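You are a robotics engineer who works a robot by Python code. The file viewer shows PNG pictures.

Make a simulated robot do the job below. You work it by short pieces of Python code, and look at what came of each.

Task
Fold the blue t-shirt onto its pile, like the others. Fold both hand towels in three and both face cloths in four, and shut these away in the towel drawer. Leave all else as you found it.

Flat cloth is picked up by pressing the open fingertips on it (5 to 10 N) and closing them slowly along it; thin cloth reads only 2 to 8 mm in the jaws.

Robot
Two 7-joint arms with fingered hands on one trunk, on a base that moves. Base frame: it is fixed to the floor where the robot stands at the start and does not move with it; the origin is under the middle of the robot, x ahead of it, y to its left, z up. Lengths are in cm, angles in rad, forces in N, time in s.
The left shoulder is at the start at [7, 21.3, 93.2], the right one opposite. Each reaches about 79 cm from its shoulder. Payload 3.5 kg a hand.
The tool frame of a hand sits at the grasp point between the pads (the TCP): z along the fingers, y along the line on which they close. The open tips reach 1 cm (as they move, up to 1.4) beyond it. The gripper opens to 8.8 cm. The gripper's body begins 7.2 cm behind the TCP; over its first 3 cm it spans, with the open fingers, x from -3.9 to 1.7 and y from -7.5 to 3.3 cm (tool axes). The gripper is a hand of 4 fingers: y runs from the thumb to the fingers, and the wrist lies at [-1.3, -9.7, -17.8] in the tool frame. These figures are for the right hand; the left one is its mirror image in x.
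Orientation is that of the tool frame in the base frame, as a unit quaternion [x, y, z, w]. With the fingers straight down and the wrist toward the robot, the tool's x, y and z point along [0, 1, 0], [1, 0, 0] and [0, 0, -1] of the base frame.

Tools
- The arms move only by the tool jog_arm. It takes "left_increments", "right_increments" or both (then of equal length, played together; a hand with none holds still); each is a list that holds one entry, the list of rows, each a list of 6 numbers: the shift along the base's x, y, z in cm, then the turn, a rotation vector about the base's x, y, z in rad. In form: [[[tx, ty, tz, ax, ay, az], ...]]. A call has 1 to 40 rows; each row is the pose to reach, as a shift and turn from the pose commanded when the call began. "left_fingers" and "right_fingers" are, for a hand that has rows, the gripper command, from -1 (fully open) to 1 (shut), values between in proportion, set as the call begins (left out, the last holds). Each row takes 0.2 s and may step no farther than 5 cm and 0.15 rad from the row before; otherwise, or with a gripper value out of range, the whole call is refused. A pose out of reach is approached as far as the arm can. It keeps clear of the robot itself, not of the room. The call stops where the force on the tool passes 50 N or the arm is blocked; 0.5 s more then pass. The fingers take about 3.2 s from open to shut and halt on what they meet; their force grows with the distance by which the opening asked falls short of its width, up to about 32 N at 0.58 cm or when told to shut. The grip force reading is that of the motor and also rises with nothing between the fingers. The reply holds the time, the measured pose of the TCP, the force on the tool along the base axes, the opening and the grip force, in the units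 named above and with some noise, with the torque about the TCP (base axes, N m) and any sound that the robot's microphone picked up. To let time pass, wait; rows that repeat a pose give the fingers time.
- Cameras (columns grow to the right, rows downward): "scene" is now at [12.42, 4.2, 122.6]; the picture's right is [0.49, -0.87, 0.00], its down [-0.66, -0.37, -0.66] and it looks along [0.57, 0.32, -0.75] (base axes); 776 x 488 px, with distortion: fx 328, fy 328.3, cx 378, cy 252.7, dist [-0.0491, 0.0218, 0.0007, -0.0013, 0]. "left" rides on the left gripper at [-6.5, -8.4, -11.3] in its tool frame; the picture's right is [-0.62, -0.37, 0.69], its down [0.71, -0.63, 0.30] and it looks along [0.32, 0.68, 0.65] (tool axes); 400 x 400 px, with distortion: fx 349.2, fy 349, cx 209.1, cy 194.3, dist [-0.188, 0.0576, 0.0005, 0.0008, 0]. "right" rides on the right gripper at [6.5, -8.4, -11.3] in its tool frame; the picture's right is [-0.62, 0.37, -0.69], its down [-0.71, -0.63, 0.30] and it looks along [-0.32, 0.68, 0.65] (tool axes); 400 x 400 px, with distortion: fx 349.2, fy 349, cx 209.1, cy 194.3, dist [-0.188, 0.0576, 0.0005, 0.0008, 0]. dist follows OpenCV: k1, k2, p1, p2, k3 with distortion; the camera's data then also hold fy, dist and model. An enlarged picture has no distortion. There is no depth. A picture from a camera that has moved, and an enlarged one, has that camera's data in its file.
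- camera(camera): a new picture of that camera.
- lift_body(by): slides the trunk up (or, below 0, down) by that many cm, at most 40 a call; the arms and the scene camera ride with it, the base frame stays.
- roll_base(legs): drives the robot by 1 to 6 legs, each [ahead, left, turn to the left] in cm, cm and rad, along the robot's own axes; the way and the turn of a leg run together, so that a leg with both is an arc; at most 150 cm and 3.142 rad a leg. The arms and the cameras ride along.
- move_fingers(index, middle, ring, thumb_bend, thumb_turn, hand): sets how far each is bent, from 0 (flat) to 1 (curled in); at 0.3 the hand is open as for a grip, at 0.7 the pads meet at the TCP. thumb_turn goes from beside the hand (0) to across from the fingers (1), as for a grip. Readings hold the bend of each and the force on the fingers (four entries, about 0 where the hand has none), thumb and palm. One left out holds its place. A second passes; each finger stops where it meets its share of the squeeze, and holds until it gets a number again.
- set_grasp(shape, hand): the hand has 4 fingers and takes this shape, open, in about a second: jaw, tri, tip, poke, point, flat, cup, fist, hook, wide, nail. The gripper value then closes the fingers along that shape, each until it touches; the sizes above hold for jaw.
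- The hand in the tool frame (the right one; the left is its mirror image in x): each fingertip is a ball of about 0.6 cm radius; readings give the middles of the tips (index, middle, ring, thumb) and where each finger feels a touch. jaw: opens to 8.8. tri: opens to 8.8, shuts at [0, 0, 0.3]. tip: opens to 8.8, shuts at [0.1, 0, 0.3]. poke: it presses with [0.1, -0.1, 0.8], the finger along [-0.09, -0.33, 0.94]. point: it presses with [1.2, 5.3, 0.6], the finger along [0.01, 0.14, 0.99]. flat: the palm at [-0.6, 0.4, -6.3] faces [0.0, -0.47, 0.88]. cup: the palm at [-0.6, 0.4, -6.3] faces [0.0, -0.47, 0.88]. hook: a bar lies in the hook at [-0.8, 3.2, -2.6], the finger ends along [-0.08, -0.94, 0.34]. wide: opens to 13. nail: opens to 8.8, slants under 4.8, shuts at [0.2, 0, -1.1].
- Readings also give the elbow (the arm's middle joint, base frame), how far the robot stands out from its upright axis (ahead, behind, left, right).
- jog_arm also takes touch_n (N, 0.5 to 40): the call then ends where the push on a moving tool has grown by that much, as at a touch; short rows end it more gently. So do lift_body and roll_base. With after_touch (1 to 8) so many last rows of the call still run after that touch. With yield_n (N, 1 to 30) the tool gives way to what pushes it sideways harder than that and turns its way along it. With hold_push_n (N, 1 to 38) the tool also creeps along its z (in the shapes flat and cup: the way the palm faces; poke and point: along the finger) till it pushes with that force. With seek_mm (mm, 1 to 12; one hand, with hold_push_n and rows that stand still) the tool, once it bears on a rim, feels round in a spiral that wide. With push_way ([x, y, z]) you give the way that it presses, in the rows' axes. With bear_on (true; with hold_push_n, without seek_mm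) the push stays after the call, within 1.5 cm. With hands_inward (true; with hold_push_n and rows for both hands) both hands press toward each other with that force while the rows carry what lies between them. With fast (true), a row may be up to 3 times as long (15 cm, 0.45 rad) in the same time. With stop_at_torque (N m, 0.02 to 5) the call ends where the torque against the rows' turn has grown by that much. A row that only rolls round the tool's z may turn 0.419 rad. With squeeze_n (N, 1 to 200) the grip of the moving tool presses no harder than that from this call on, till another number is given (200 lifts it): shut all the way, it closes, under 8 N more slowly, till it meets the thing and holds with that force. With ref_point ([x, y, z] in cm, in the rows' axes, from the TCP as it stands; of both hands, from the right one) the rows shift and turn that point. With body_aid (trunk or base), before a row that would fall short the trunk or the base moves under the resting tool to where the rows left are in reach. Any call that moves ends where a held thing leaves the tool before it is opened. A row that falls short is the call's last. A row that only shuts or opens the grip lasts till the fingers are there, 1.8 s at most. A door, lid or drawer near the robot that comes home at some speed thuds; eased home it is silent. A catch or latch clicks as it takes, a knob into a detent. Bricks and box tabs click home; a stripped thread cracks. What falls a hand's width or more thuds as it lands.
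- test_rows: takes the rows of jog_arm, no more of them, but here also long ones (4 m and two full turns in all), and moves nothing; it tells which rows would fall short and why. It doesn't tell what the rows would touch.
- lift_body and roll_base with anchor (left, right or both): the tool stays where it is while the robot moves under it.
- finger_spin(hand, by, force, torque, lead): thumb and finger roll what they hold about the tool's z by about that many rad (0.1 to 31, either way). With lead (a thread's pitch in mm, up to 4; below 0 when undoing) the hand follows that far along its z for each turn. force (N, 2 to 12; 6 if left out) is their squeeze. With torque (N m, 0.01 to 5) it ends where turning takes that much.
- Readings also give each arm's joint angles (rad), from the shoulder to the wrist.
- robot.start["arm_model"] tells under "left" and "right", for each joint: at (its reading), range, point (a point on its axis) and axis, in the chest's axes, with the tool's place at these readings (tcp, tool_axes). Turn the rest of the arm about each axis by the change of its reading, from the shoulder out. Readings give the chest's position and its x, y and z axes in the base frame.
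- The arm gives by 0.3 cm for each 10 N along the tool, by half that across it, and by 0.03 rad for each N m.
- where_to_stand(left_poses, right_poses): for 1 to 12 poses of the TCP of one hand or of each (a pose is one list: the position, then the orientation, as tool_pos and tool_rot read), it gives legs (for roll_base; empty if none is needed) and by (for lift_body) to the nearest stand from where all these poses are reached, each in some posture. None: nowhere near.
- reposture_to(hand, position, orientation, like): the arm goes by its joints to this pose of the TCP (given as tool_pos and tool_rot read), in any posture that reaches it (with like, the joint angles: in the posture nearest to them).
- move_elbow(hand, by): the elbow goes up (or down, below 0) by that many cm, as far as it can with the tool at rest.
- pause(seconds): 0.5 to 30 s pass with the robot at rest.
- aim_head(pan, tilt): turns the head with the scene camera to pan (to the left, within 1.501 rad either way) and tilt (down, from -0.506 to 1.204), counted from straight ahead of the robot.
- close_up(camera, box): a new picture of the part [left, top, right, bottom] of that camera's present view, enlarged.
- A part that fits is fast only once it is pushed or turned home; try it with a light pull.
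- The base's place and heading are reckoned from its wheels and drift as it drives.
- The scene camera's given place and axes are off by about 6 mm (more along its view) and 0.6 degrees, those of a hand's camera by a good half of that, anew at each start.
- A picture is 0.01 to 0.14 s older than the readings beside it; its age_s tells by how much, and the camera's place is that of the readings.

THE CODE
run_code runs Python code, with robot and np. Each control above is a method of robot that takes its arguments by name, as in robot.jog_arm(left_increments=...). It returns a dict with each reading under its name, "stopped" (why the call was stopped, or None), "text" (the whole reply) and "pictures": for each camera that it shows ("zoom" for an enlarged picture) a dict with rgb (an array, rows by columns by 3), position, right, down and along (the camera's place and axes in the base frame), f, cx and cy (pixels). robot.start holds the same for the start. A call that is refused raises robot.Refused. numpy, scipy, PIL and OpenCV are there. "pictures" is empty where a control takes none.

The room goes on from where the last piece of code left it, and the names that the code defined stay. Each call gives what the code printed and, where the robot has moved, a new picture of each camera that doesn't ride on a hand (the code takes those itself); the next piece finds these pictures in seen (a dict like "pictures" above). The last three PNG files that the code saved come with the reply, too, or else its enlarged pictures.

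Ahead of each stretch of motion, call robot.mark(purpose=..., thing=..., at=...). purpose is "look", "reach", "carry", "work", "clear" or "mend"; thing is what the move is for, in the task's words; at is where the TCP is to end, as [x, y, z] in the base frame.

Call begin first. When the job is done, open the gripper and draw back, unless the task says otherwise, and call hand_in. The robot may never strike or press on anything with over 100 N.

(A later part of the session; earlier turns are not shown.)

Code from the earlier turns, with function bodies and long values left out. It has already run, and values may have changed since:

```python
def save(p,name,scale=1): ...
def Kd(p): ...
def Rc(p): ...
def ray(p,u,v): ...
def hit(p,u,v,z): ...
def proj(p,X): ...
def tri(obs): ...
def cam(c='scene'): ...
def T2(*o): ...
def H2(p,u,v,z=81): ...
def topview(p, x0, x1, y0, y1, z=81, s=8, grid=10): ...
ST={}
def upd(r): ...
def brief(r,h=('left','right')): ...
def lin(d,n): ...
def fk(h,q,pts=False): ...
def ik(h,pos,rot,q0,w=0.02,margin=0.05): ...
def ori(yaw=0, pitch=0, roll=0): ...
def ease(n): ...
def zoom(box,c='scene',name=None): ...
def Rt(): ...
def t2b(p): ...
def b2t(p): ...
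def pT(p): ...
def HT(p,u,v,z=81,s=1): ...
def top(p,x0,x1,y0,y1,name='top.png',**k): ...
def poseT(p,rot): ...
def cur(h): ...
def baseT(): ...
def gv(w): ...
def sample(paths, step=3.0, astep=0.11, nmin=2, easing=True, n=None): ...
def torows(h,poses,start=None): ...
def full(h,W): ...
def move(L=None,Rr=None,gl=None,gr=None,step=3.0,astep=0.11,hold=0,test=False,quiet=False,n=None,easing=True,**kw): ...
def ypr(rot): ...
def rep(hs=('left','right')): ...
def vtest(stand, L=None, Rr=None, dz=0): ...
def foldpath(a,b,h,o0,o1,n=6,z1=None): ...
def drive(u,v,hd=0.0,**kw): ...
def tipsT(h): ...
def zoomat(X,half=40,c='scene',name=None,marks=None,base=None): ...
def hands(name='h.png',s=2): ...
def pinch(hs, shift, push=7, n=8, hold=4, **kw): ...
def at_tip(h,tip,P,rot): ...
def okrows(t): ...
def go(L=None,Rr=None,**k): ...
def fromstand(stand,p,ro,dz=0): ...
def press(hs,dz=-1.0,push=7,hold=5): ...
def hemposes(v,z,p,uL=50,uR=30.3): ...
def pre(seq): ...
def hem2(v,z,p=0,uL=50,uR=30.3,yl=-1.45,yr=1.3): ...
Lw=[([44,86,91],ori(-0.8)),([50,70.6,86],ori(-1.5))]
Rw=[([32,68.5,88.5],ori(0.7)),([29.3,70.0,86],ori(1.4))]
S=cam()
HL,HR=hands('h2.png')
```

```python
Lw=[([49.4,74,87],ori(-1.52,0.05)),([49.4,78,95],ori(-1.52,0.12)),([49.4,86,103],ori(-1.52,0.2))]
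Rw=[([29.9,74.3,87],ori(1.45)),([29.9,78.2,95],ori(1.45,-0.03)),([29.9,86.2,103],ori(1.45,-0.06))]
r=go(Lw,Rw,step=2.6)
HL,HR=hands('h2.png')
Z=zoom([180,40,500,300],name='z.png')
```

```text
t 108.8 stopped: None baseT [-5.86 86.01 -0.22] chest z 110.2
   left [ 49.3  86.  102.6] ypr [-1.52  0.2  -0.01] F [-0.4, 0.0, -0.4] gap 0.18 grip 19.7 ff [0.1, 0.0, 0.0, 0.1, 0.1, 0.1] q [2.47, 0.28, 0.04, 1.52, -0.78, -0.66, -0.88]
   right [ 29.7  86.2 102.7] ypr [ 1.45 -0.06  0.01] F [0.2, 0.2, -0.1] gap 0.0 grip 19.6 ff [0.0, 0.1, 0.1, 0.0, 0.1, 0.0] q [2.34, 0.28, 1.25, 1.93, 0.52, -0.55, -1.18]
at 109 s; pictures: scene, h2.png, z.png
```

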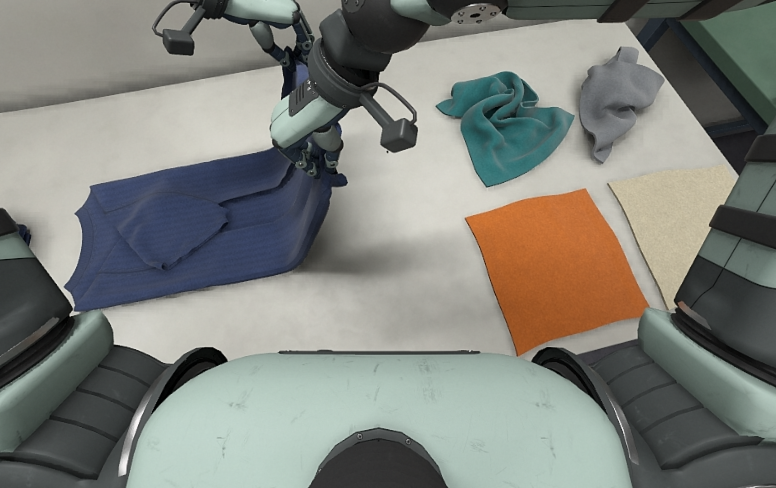

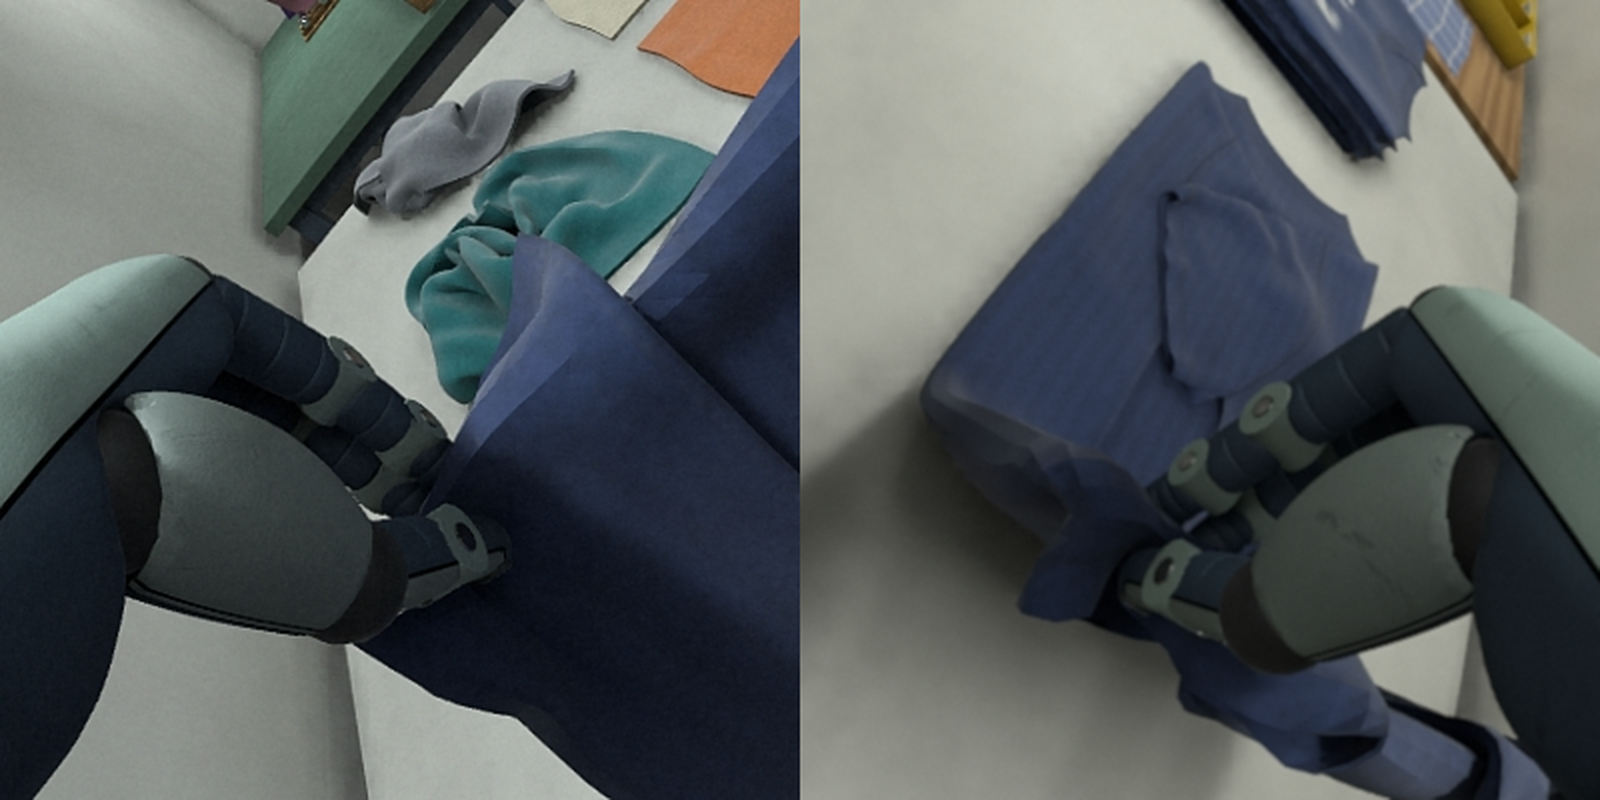

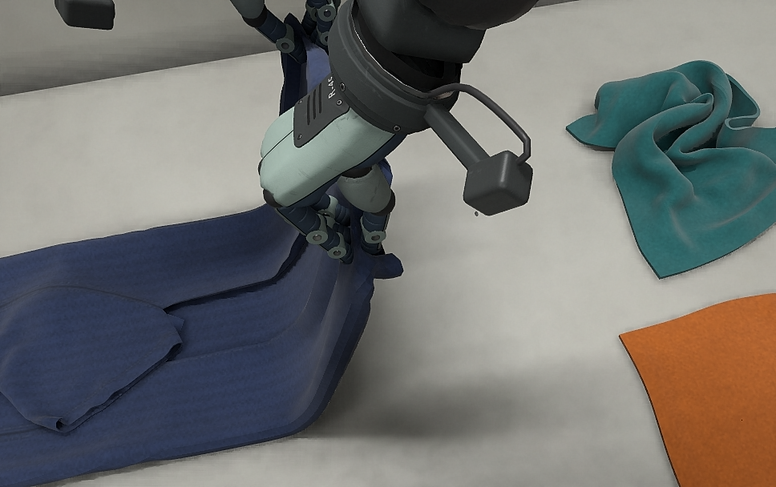

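```python
r=drive(-5.9,113.5,-0.22)
pl,_=cur('left');pr,_=cur('right')
Lw=[([49.4,120,96],ori(-1.52,0.3)),([49.4,124,89],ori(-1.52,0.38)),([49.4,125.5,85],ori(-1.52,0.4))]
Rw=[([29.9,120,96],ori(1.45,-0.1)),([29.9,124,89],ori(1.45,-0.15)),([29.9,125.5,85],ori(1.45,-0.2))]
r=go(Lw,Rw,step=2.3)
HL,HR=hands('h2.png')
Z=zoom([200,60,560,320]); top(Z,15,70,85,150,s=14,z=81.5,grid=5)
```

```text
t 111.5 stopped: None baseT [ -6.29 114.    -0.22] chest z 110.19
   left [ 49.  113.8 102.6] ypr [-1.52  0.2  -0.01] F [-0.8, 0.0, -0.4] gap 0.18 grip 19.2 ff [0.0, 0.0, 0.0, 0.1, 0.1, 0.1] q [2.47, 0.28, 0.04, 1.52, -0.78, -0.66, -0.88]
   right [ 29.5 114.  102.7] ypr [ 1.45 -0.06  0.01] F [0.0, 0.0, 0.4] gap 0.0 grip 19.9 ff [0.0, 0.0, 0.0, 0.0, 0.0, 0.0] q [2.34, 0.28, 1.25, 1.93, 0.52, -0.55, -1.18]
t 114.9 stopped: None baseT [ -6.29 114.    -0.22] chest z 110.19
   left [ 49.4 125.4  85. ] ypr [-1.52  0.4  -0.  ] F [-0.5, -0.1, 0.0] gap 0.18 grip 20.2 ff [0.0, 0.1, 0.0, 0.1, 0.0, 0.0] q [1.98, 0.62, -0.04, 1.38, -1.02, -0.61, -1.28]
   right [ 29.8 125.4  85. ] ypr [ 1.45 -0.2  -0.01] F [0.2, 0.1, 0.2] gap 0.0 grip 19.4 ff [0.0, 0.0, 0.1, 0.2, 0.1, 0.1] q [2.04, -0.3, 1.1, 1.62, 0.49, -0.25, -1.14]
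at 115 s; pictures: scene, h2.png, top.png
```

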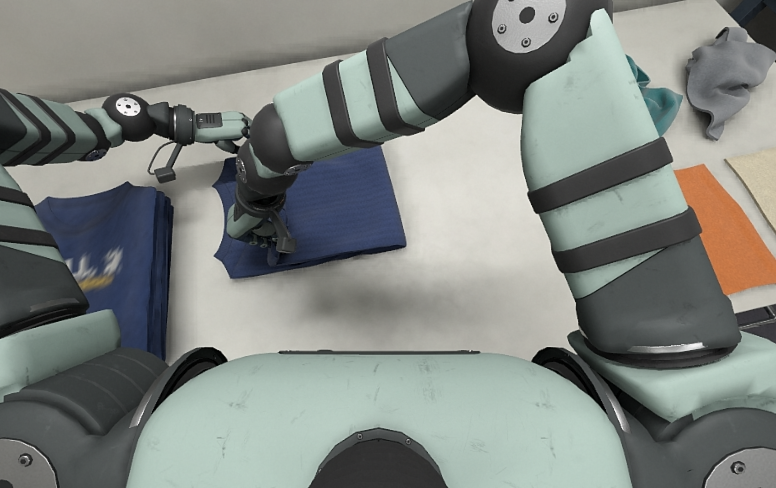

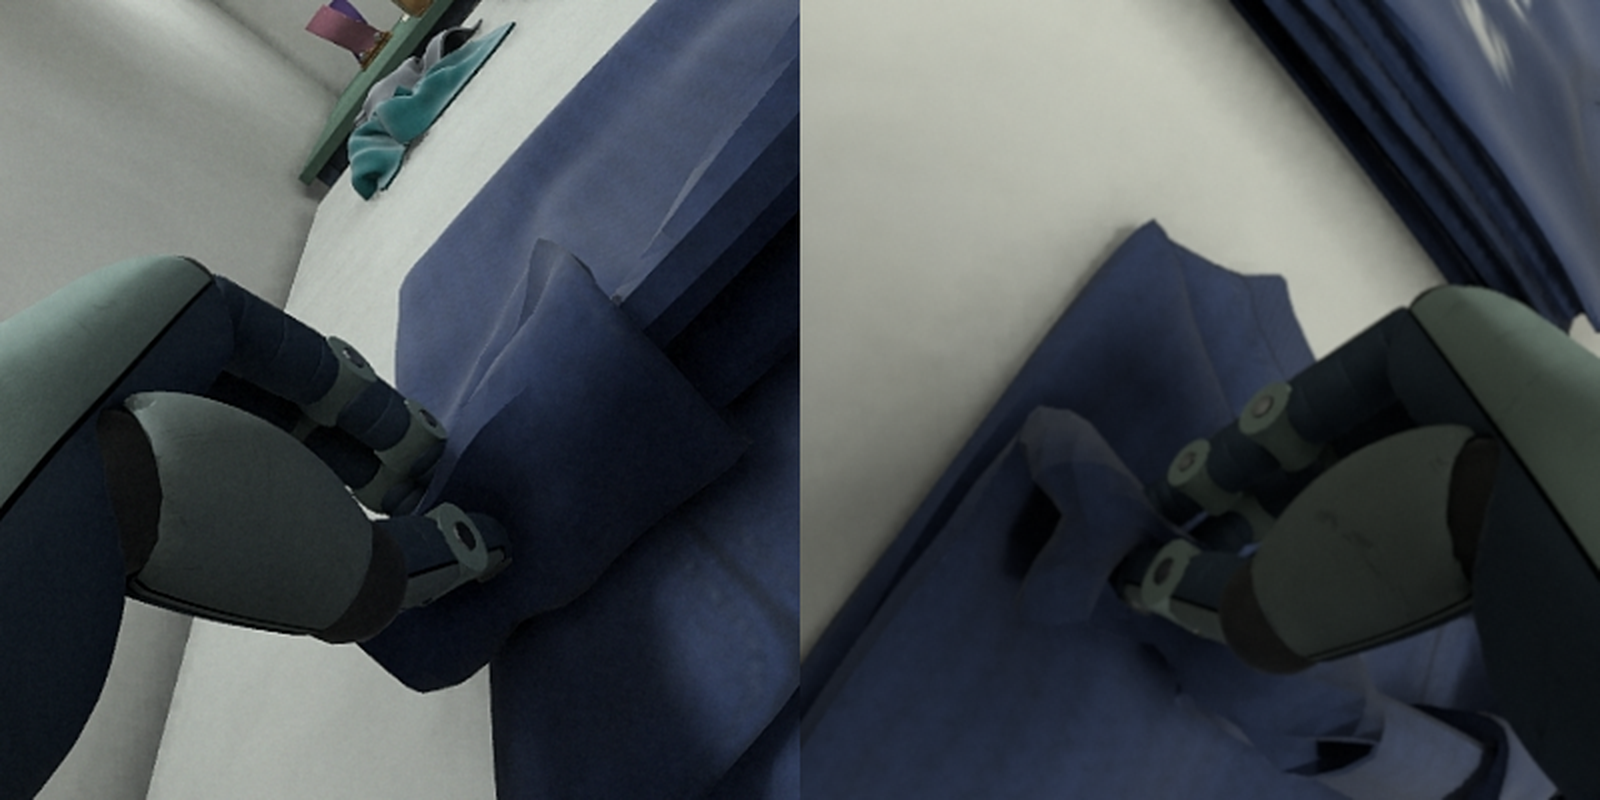

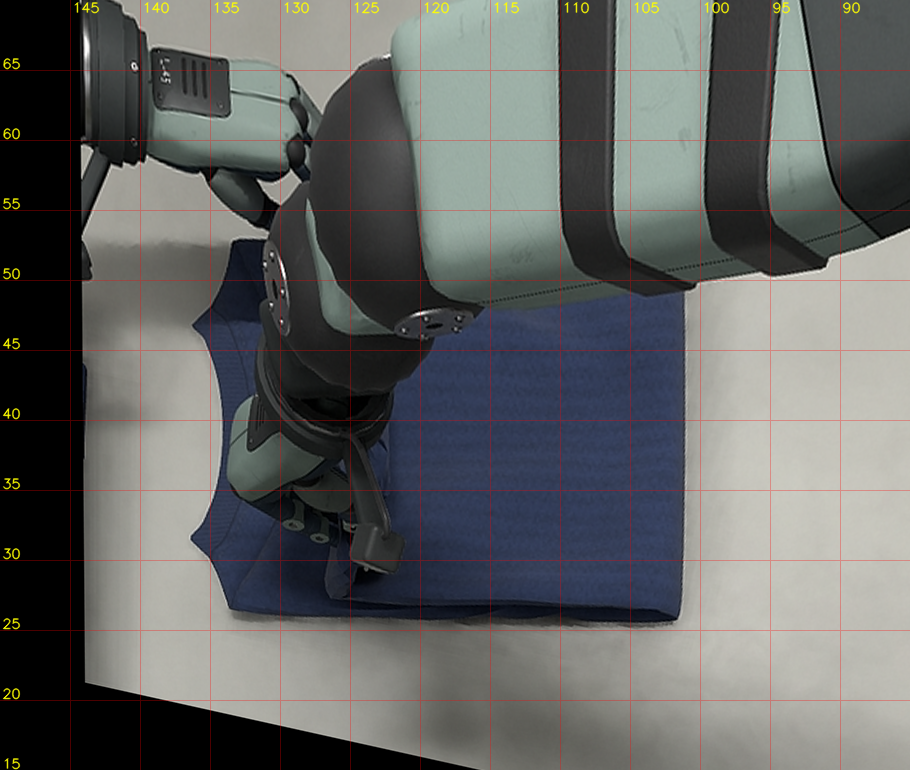

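```python
robot.mark(purpose='clear',thing='blue t-shirt',at=list(t2b([49.4,127.8,84.5])))
r=go([([49.4,127.6,84.6],ori(-1.52,0.1))],[([29.7,127.8,84.5],ori(1.45,-0.05))],gl=gv(4.8),gr=gv(4.8),n=9,easing=False,hold=1)
HL,HR=hands('h2.png')
Z=zoom([180,90,340,290],name='z.png')
```

```text
t 117.3 stopped: None baseT [ -6.29 114.    -0.22] chest z 110.18
   left [ 49.4 127.6  84.6] ypr [-1.52  0.1   0.01] F [-0.1, 0.0, 0.4] gap 4.82 grip 0.1 ff [0.0, 0.0, 0.0, 0.2, 0.0, 0.1] q [2.14, 0.44, -0.22, 1.49, -0.85, -0.56, -1.3]
   right [ 29.8 127.8  84.4] ypr [ 1.45 -0.05  0.01] F [0.1, -0.1, 0.3] gap 4.77 grip 0.0 ff [0.0, 0.0, 0.1, 0.0, 0.0, 0.0] q [1.96, -0.26, 1.09, 1.65, 0.37, -0.14, -1.18]
at 117 s; pictures: scene, h2.png, z.png
```

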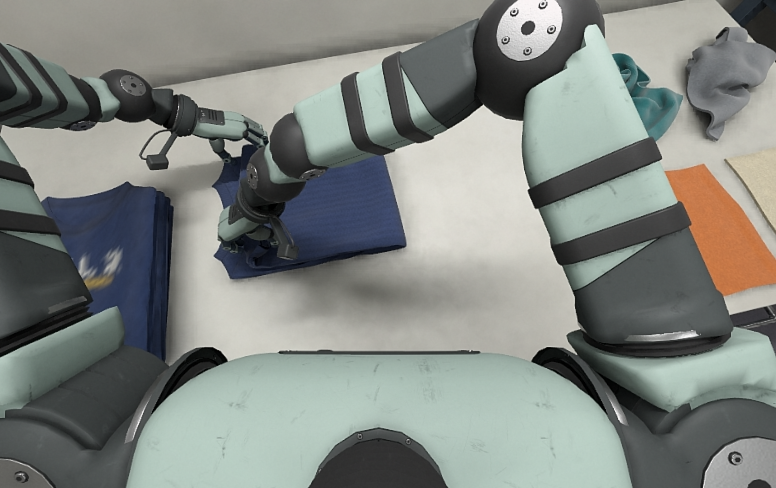

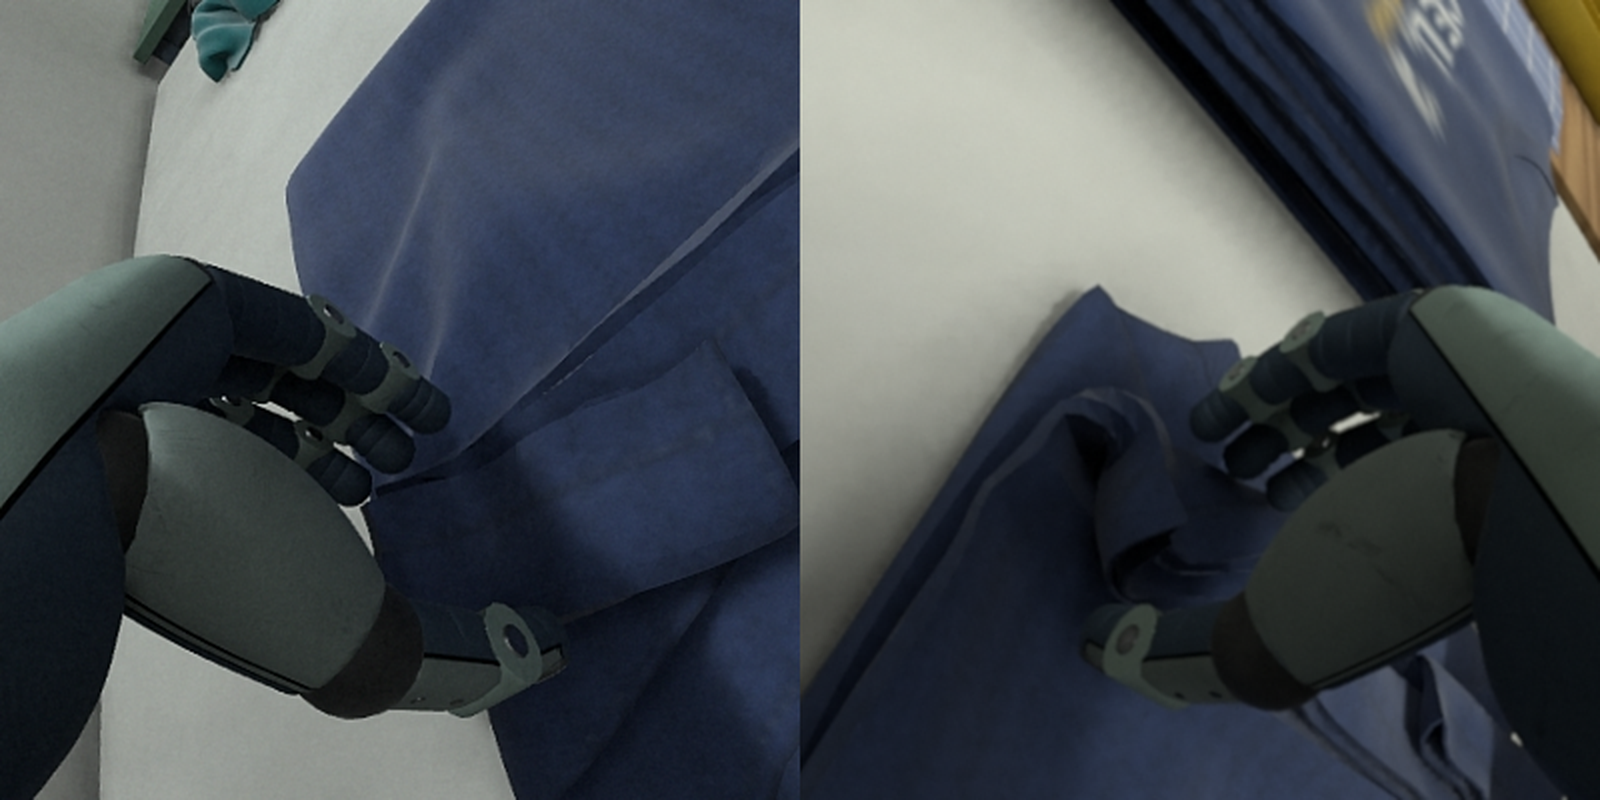

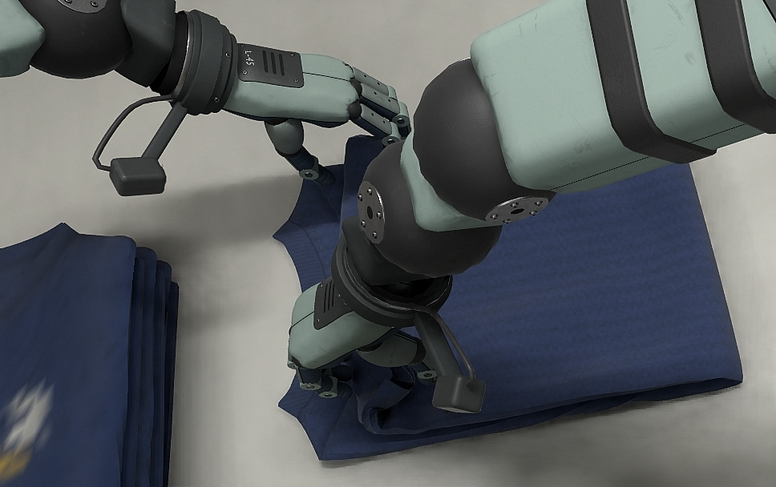

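```python
robot.mark(purpose='work',thing='blue t-shirt',at=list(t2b([48,137,88])))
oL=ori(-1.52,-0.22); oR=ori(1.45,0.2)
Lw=[at_tip('left',0,[47.5,123.6,83.6],ori(-1.52,-0.08)),at_tip('left',0,[47,124.6,82.6],oL),at_tip('left',0,[47,128,82.7],oL),at_tip('left',0,[47,131,82.9],oL),at_tip('left',0,[47,134.5,82.7],oL),at_tip('left',0,[47,135.5,87],oL)]
Rw=[at_tip('right',3,[30.3,124.0,83.5],ori(1.45,0.08)),at_tip('right',3,[30.8,124.6,82.6],oR),at_tip('right',3,[30.8,128,82.6],oR),at_tip('right',3,[30.8,131,82.8],oR),at_tip('right',3,[30.8,134.5,82.6],oR),at_tip('right',3,[30.8,135,87],oR)]
r=go(Lw,Rw,step=1.5)
HL,HR=hands('h2.png')
Z=zoom([160,90,420,300],name='z.png')
```

```text
t 121.0 stopped: None baseT [ -6.29 114.    -0.22] chest z 110.19
   left [ 47.4 138.4  88. ] ypr [-1.52 -0.22  0.  ] F [0.1, 0.1, 0.0] gap 4.82 grip 0.1 ff [0.0, 0.0, 0.1, 0.0, 0.0, 0.0] q [2.33, 0.32, -0.5, 1.59, -0.75, -0.68, -1.38]
   right [ 31.1 138.   87.8] ypr [ 1.45  0.19 -0.  ] F [0.1, 0.0, 0.0] gap 4.78 grip 0.1 ff [0.0, 0.0, 0.0, 0.0, 0.1, 0.1] q [1.84, -0.39, 1.18, 1.41, 0.29, -0.1, -1.23]
at 121 s; pictures: scene, h2.png, z.png
```

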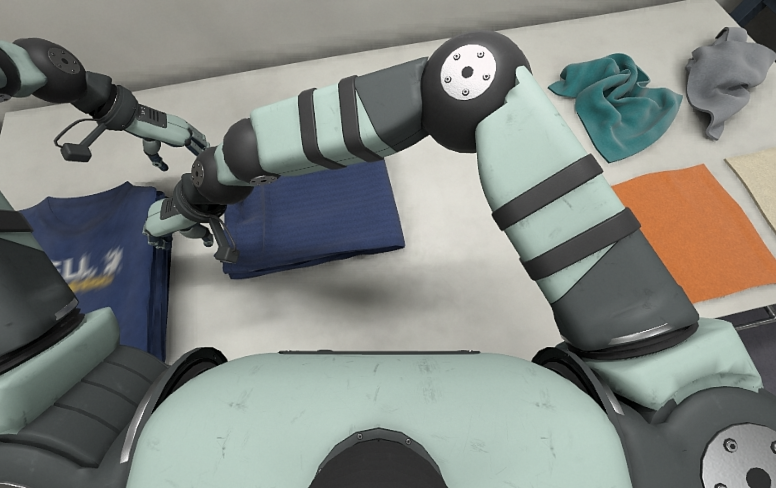

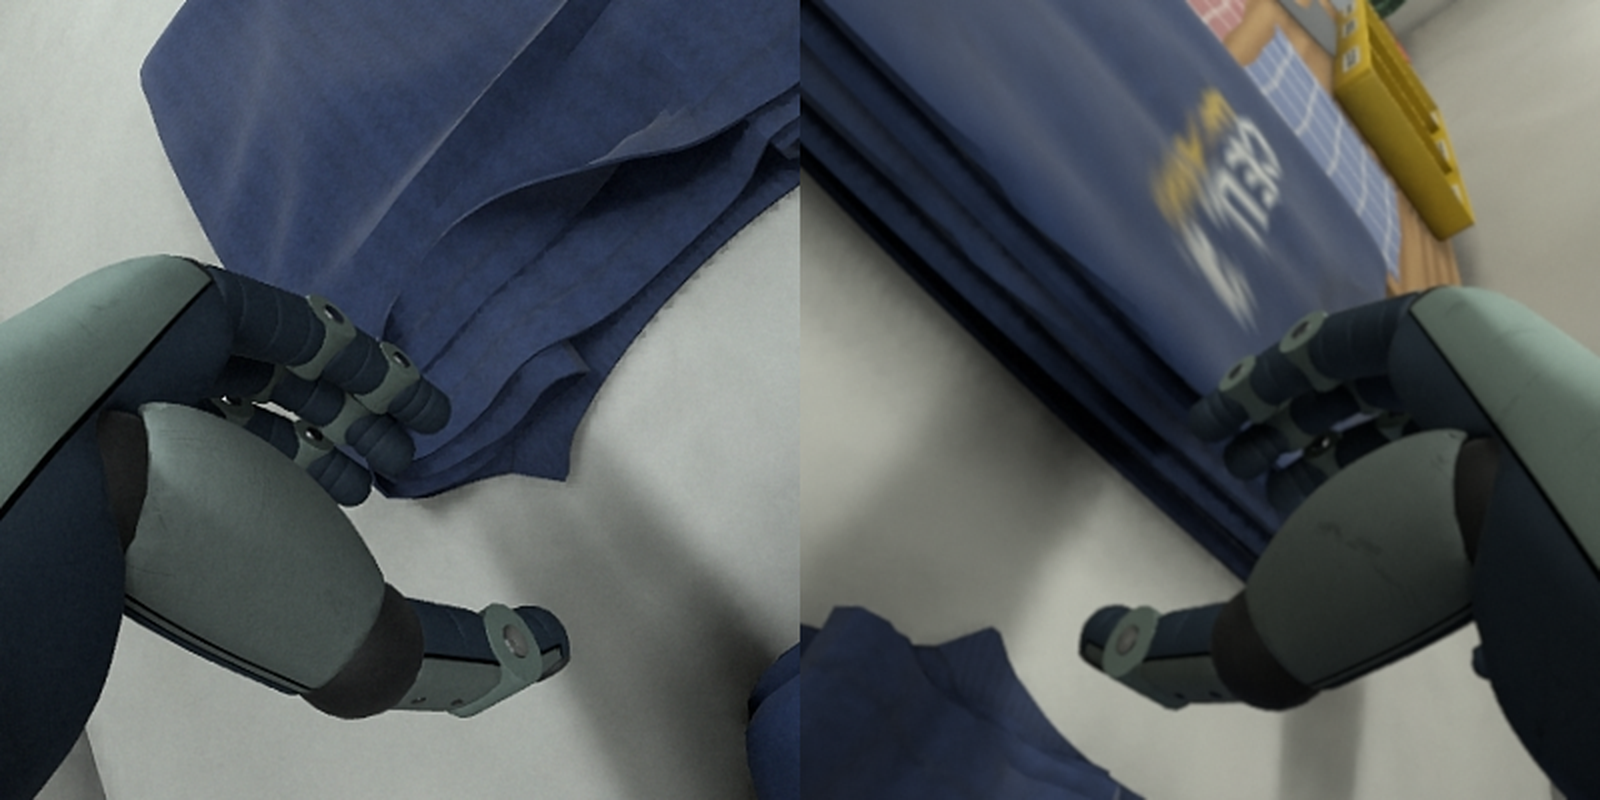

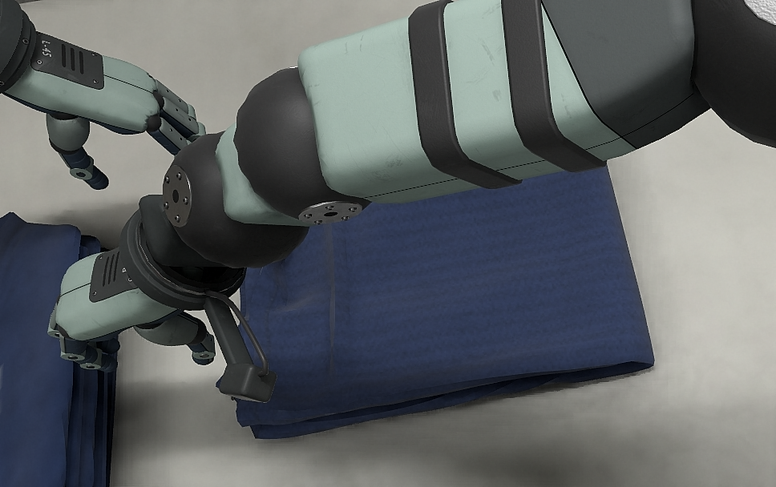

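```python
def fe(v,z,p=0,yl=-1.5,yr=-1.0): return ([50,v,z],ori(yl,p)),([29.5,v,z],ori(yr,p))
for yr in(-1.0,-1.25):
 for dz in(0,6):
  for st in((-5,125,-0.45),(-4,130,-0.6),(-4,120,-0.6),(-4,132,-0.8),(-4,128,-0.3)):
    seq=[fe(112,92,0,-1.5,-0.3),fe(102,87,0,-1.5,yr),fe(102,81,0,-1.5,yr),fe(106,90,0,-1.5,yr),fe(112,100,0,-1.5,yr)]
    L_,R_=pre(seq); print(yr,dz,st,[s[:110].replace('hand would fall short','') for s in vtest(st,L_,R_,dz)])
```

```text
-1.0 0 (-5, 125, -0.45) ['every row is in reach']
-1.0 0 (-4, 130, -0.6) ['every row is in reach']
-1.0 0 (-4, 120, -0.6) ["right : row 3, 4, 5 (row 3: the arm would meet the robot's body; short by 2.0 cm and 0.0 "]
-1.0 0 (-4, 132, -0.8) ["right : row 5 (row 5: the arm would meet the robot's body; short by 2.9 cm and 0.0 rad; t"]
-1.0 0 (-4, 128, -0.3) ['every row is in reach']
-1.0 6 (-5, 125, -0.45) ["right : row 5 (row 5: the arm would meet the robot's body; short by 1.5 cm and 0.0 rad; t"]
-1.0 6 (-4, 130, -0.6) ['every row is in reach']
-1.0 6 (-4, 120, -0.6) ["right : row 2, 3, 4, 5 (row 2: the arm would meet the robot's body; short by 7.5 cm and 0"]
-1.0 6 (-4, 132, -0.8) ["right : row 5 (row 5: the arm would meet the robot's body; short by 2.9 cm and 0.0 rad; t"]
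-1.0 6 (-4, 128, -0.3) ['every row is in reach']
-1.25 0 (-5, 125, -0.45) ["right : row 5 (row 5: the arm would meet the robot's body; short by 6.9 cm and 0.0 rad; n"]
-1.25 0 (-4, 130, -0.6) ["right : row 5 (row 5: the arm would meet the robot's body; short by 4.5 cm and 0.0 rad; t"]
-1.25 0 (-4, 120, -0.6) ["right : row 2, 3, 4, 5 (row 2: the arm would meet the robot's body; short by 8.3 cm and 0"]
-1.25 0 (-4, 132, -0.8) ["right : row 5 (row 5: the arm would meet the robot's body; short by 11.5 cm and 0.0 rad; "]
-1.25 0 (-4, 128, -0.3) ['every row is in reach']
-1.25 6 (-5, 125, -0.45) ["right : row 5 (row 5: the arm would meet the robot's body; short by 7.7 cm and 0.0 rad; n"]
-1.25 6 (-4, 130, -0.6) ["right : row 5 (row 5: the arm would meet the robot's body; short by 4.6 cm and 0.0 rad; t"]
-1.25 6 (-4, 120, -0.6) ["right : row 2, 3, 4, 5 (row 2: the arm would meet the robot's body; short by 9.9 cm and 0"]
-1.25 6 (-4, 132, -0.8) ["right : row 5 (row 5: the arm would meet the robot's body; short by 11.4 cm and 0.0 rad; "]
-1.25 6 (-4, 128, -0.3) ['every row is in reach']
at 121 s; pictures: scene
```

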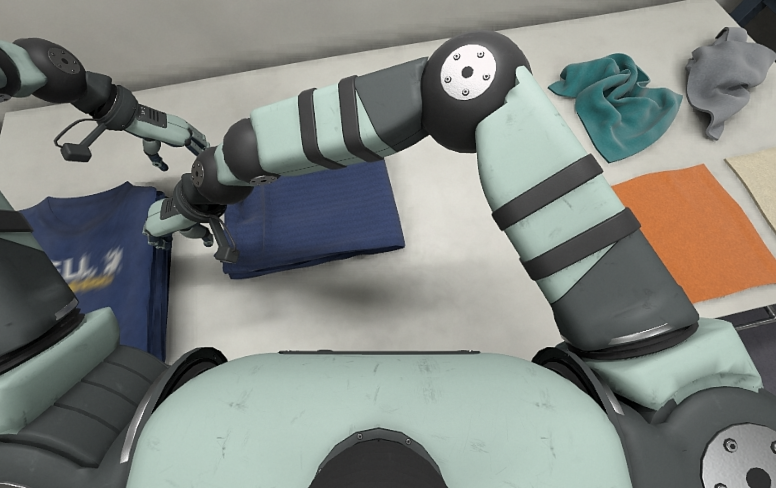

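```python
robot.mark(purpose='reach',thing='blue t-shirt',at=list(t2b([50,103,82])))
r=drive(-4,127,-0.3,anchor='both')
Lw=[([49,125,91],ori(-1.5,-0.15)),([50,112,90],ori(-1.5,-0.13)),([50,103.5,86.5],ori(-1.5,-0.13))]
Rw=[([30,124,91],ori(0.5,0.05)),([29.5,111,90],ori(-0.5,-0.05)),([29.5,103.5,86.5],ori(-1.2,-0.13))]
r=go(Lw,Rw,gl=gv(4.4),gr=gv(4.4),step=3.5,astep=0.125)
HL,HR=hands('h2.png')
```

```text
t 124.2 stopped: None baseT [ -4.01 127.11  -0.3 ] chest z 110.13
   left [ 47.4 138.7  88. ] ypr [-1.52 -0.23 -0.  ] F [0.0, 0.1, 0.3] gap 4.82 grip 0.0 ff [0.0, 0.0, 0.1, 0.0, 0.0, 0.0] q [2.41, 0.12, -0.39, 1.85, -0.67, -0.47, -1.25]
   right [ 31.1 138.4  87.9] ypr [ 1.45  0.2  -0.  ] F [0.1, -0.1, 0.4] gap 4.78 grip 0.1 ff [0.0, 0.0, 0.0, 0.0, 0.1, 0.0] q [1.91, -0.06, 1.13, 1.84, 0.21, -0.04, -1.33]
t 130.4 stopped: None baseT [ -4.01 127.1   -0.3 ] chest z 110.14
   left [ 50.1 103.5  86.6] ypr [-1.5  -0.13  0.  ] F [-0.1, 0.1, 0.0] gap 4.37 grip 0.0 ff [0.0, 0.0, 0.0, 0.0, 0.0, 0.1] q [1.99, -0.29, 0.18, 0.98, -0.42, -0.6, -0.57]
   right [ 29.5 103.5  86.5] ypr [-1.2  -0.13  0.  ] F [0.0, 0.0, 0.2] gap 4.4 grip 0.1 ff [0.0, 0.0, 0.0, 0.0, 0.0, 0.1] q [2.3, 0.04, 0.86, 2.25, 1.15, -0.1, 1.29]
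at 130 s; pictures: scene, h2.png
```

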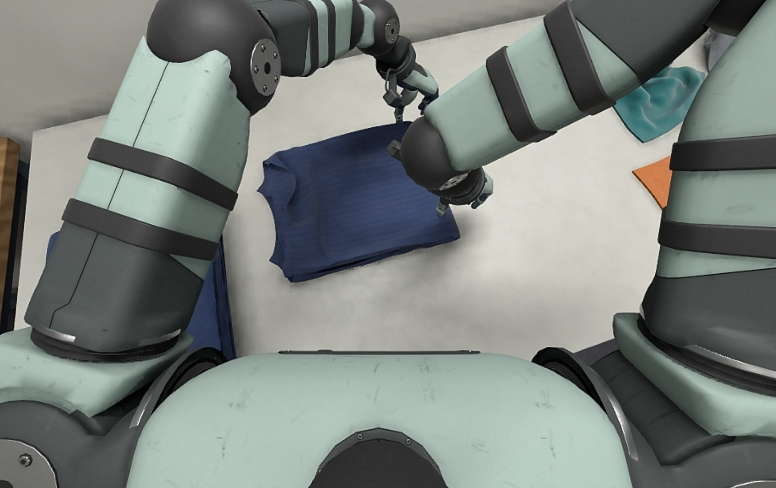

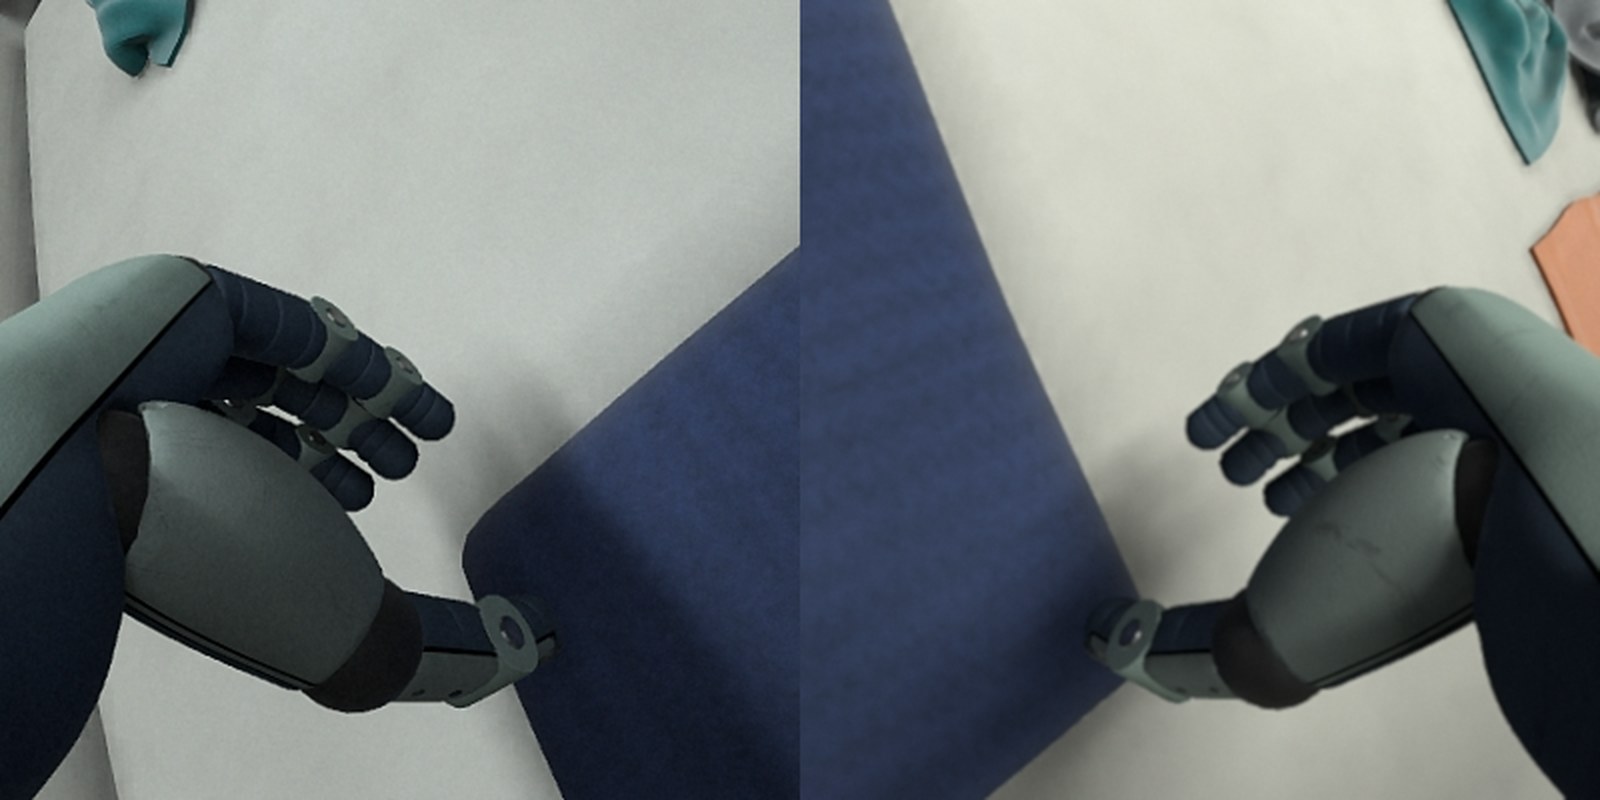

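```python
for z in(81.3,82):
  print('L',HT(HL,472,525,z,2),HT(HL,798,247,z,2),HT(HL,563,798,z,2))
  print('R',HT(HR,1135-800,590,z,2),HT(HR,890-800,2,z,2),HT(HR,1120-800,686,z,2),HT(HR,990-800,798,z,2))
print(tipsT('left'),tipsT('right'))
Z=zoom([240,110,480,300],name='z.png'); top(Z,15,65,90,145,s=16,z=81.5,grid=5)
```

```text
L [ 52.5 101.5  81.3] [ 40.5 101.9  81.3] [ 54.1 109.5  81.3]
R [ 27.1 102.5  81.3] [ 45.9 101.9  81.3] [ 25.  104.4  81.3] [ 24.9 108.9  81.3]
L [ 52.1 101.9  82. ] [ 40.6 102.2  82. ] [ 53.6 109.5  82. ]
R [ 27.3 102.9  82. ] [ 45.4 102.3  82. ] [ 25.3 104.7  82. ] [ 25.2 109.   82. ]
[[ 49.82 100.74  85.77]
 [ 51.1  100.87  85.85]
 [ 52.52 100.87  86.15]
 [ 49.75 106.34  86.57]] [[ 30.92 101.25  85.86]
 [ 29.64 100.54  85.89]
 [ 28.33 100.06  86.19]
 [ 28.43 106.13  86.73]]
at 130 s; pictures: z.png, top.png
```

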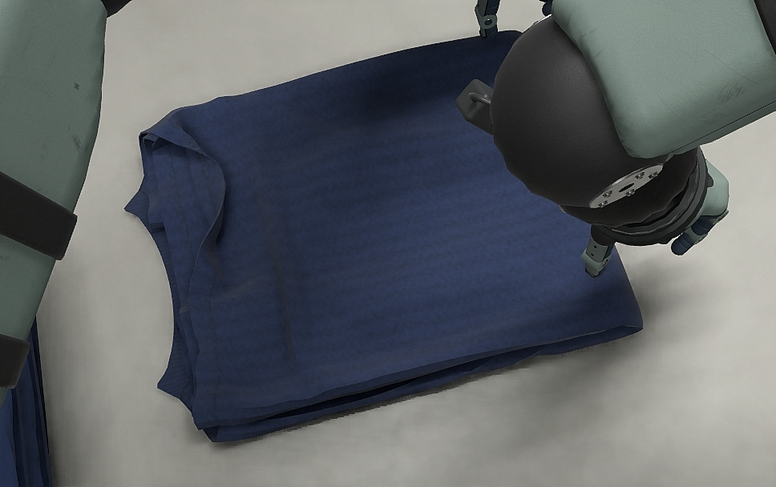

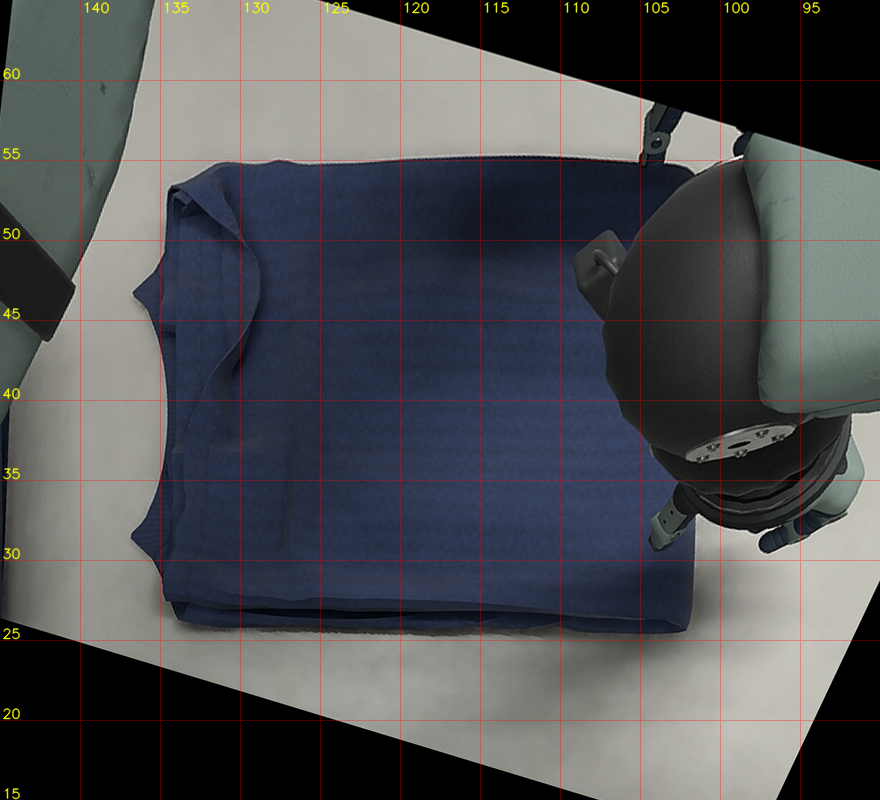

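```python
r=go([([49.3,103.8,82.3],ori(-1.55,-0.12))],[([29.6,104.4,82.3],ori(-1.33,-0.12))],step=1.8)
r=press(('left','right'),-0.7,push=8)
HL,HR=hands('h1.png')
robot.mark(purpose='carry',thing='blue t-shirt',at=list(t2b([16,167,88])))
r=pinch(('left','right'),dict(left=(0,1.6),right=(-0.35,1.6)),n=8,hold=3,push=8,squeeze_n=22)
print(ST['left_fingertips'],ST['right_fingertips'])
HL,HR=hands('h2.png')
```

```text
t 131.5 stopped: None baseT [ -4.01 127.1   -0.3 ] chest z 110.18
   left [ 49.3 103.9  82.3] ypr [-1.55 -0.12  0.  ] F [-0.2, -0.1, 0.2] gap 4.37 grip 0.0 ff [0.0, 0.0, 0.0, 0.0, 0.0, 0.0] q [1.9, -0.3, 0.14, 0.98, -0.44, -0.53, -0.64]
   right [ 29.6 104.4  82.3] ypr [-1.33 -0.11 -0.  ] F [0.1, 0.0, 0.2] gap 4.4 grip 0.0 ff [0.1, 0.0, 0.0, 0.0, 0.0, 0.1] q [2.15, -0.07, 0.83, 2.14, 1.17, -0.09, 1.45]
t 133.3 stopped: None baseT [ -4.01 127.09  -0.3 ] chest z 110.17
   left [ 49.3 103.8  81.4] ypr [-1.55 -0.12  0.  ] F [-0.3, 0.3, 8.2] gap 4.42 grip 0.0 ff [2.6, 2.1, 0.0, 0.0, 0.0, 0.0] q [1.87, -0.3, 0.14, 0.95, -0.44, -0.53, -0.65]
   right [ 29.6 104.5  81.2] ypr [-1.33 -0.11 -0.  ] F [-0.2, -1.3, 9.4] gap 4.34 grip 0.0 ff [1.0, 0.0, 0.0, 0.0, 0.0, 0.1] q [2.12, -0.08, 0.8, 2.13, 1.16, -0.06, 1.45]
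  >> left_mean force: [-0.32, 0.02, 8.83]
  >> left_touch: [[-0.75, 2.89, 0.92], [0.72, 2.73, 0.97], -, -]
  >> right_mean force: [0.15, -1.1, 8.62]
  >> right_touch: [[0.74, 2.93, 0.96], -, -, -]
t 136.1 stopped: None baseT [ -4.02 127.1   -0.3 ] chest z 110.17
   left [ 49.2 105.3  81.5] ypr [-1.55 -0.12 -0.  ] F [-1.3, -2.1, 6.9] gap 0.48 grip 4.1 ff [0.0, 0.1, 0.0, 0.1, 0.1, 0.0] q [1.91, -0.28, 0.13, 1.03, -0.45, -0.49, -0.66]
   right [ 29.3 106.1  81.3] ypr [-1.33 -0.12  0.  ] F [0.7, 0.5, 7.3] gap 0.16 grip 22.1 ff [0.0, 0.0, 0.1, 0.1, 0.0, 0.1] q [2.12, -0.12, 0.84, 2.13, 1.17, -0.09, 1.49]
  >> left_mean force: [-1.2, -1.99, 7.2]
  >> right_mean force: [1.24, -0.71, 7.21]
[[-0.47, 0.17, 0.3], [1.0, 0.03, 0.49], [2.31, -0.12, 0.06], [-0.12, -2.0, 0.19]] [[0.6, 0.48, 0.43], [-0.8, 0.25, 0.46], [-2.37, 0.13, 0.09], [0.05, -1.42, 0.25]]
at 136 s; pictures: scene, h1.png, h2.png
```

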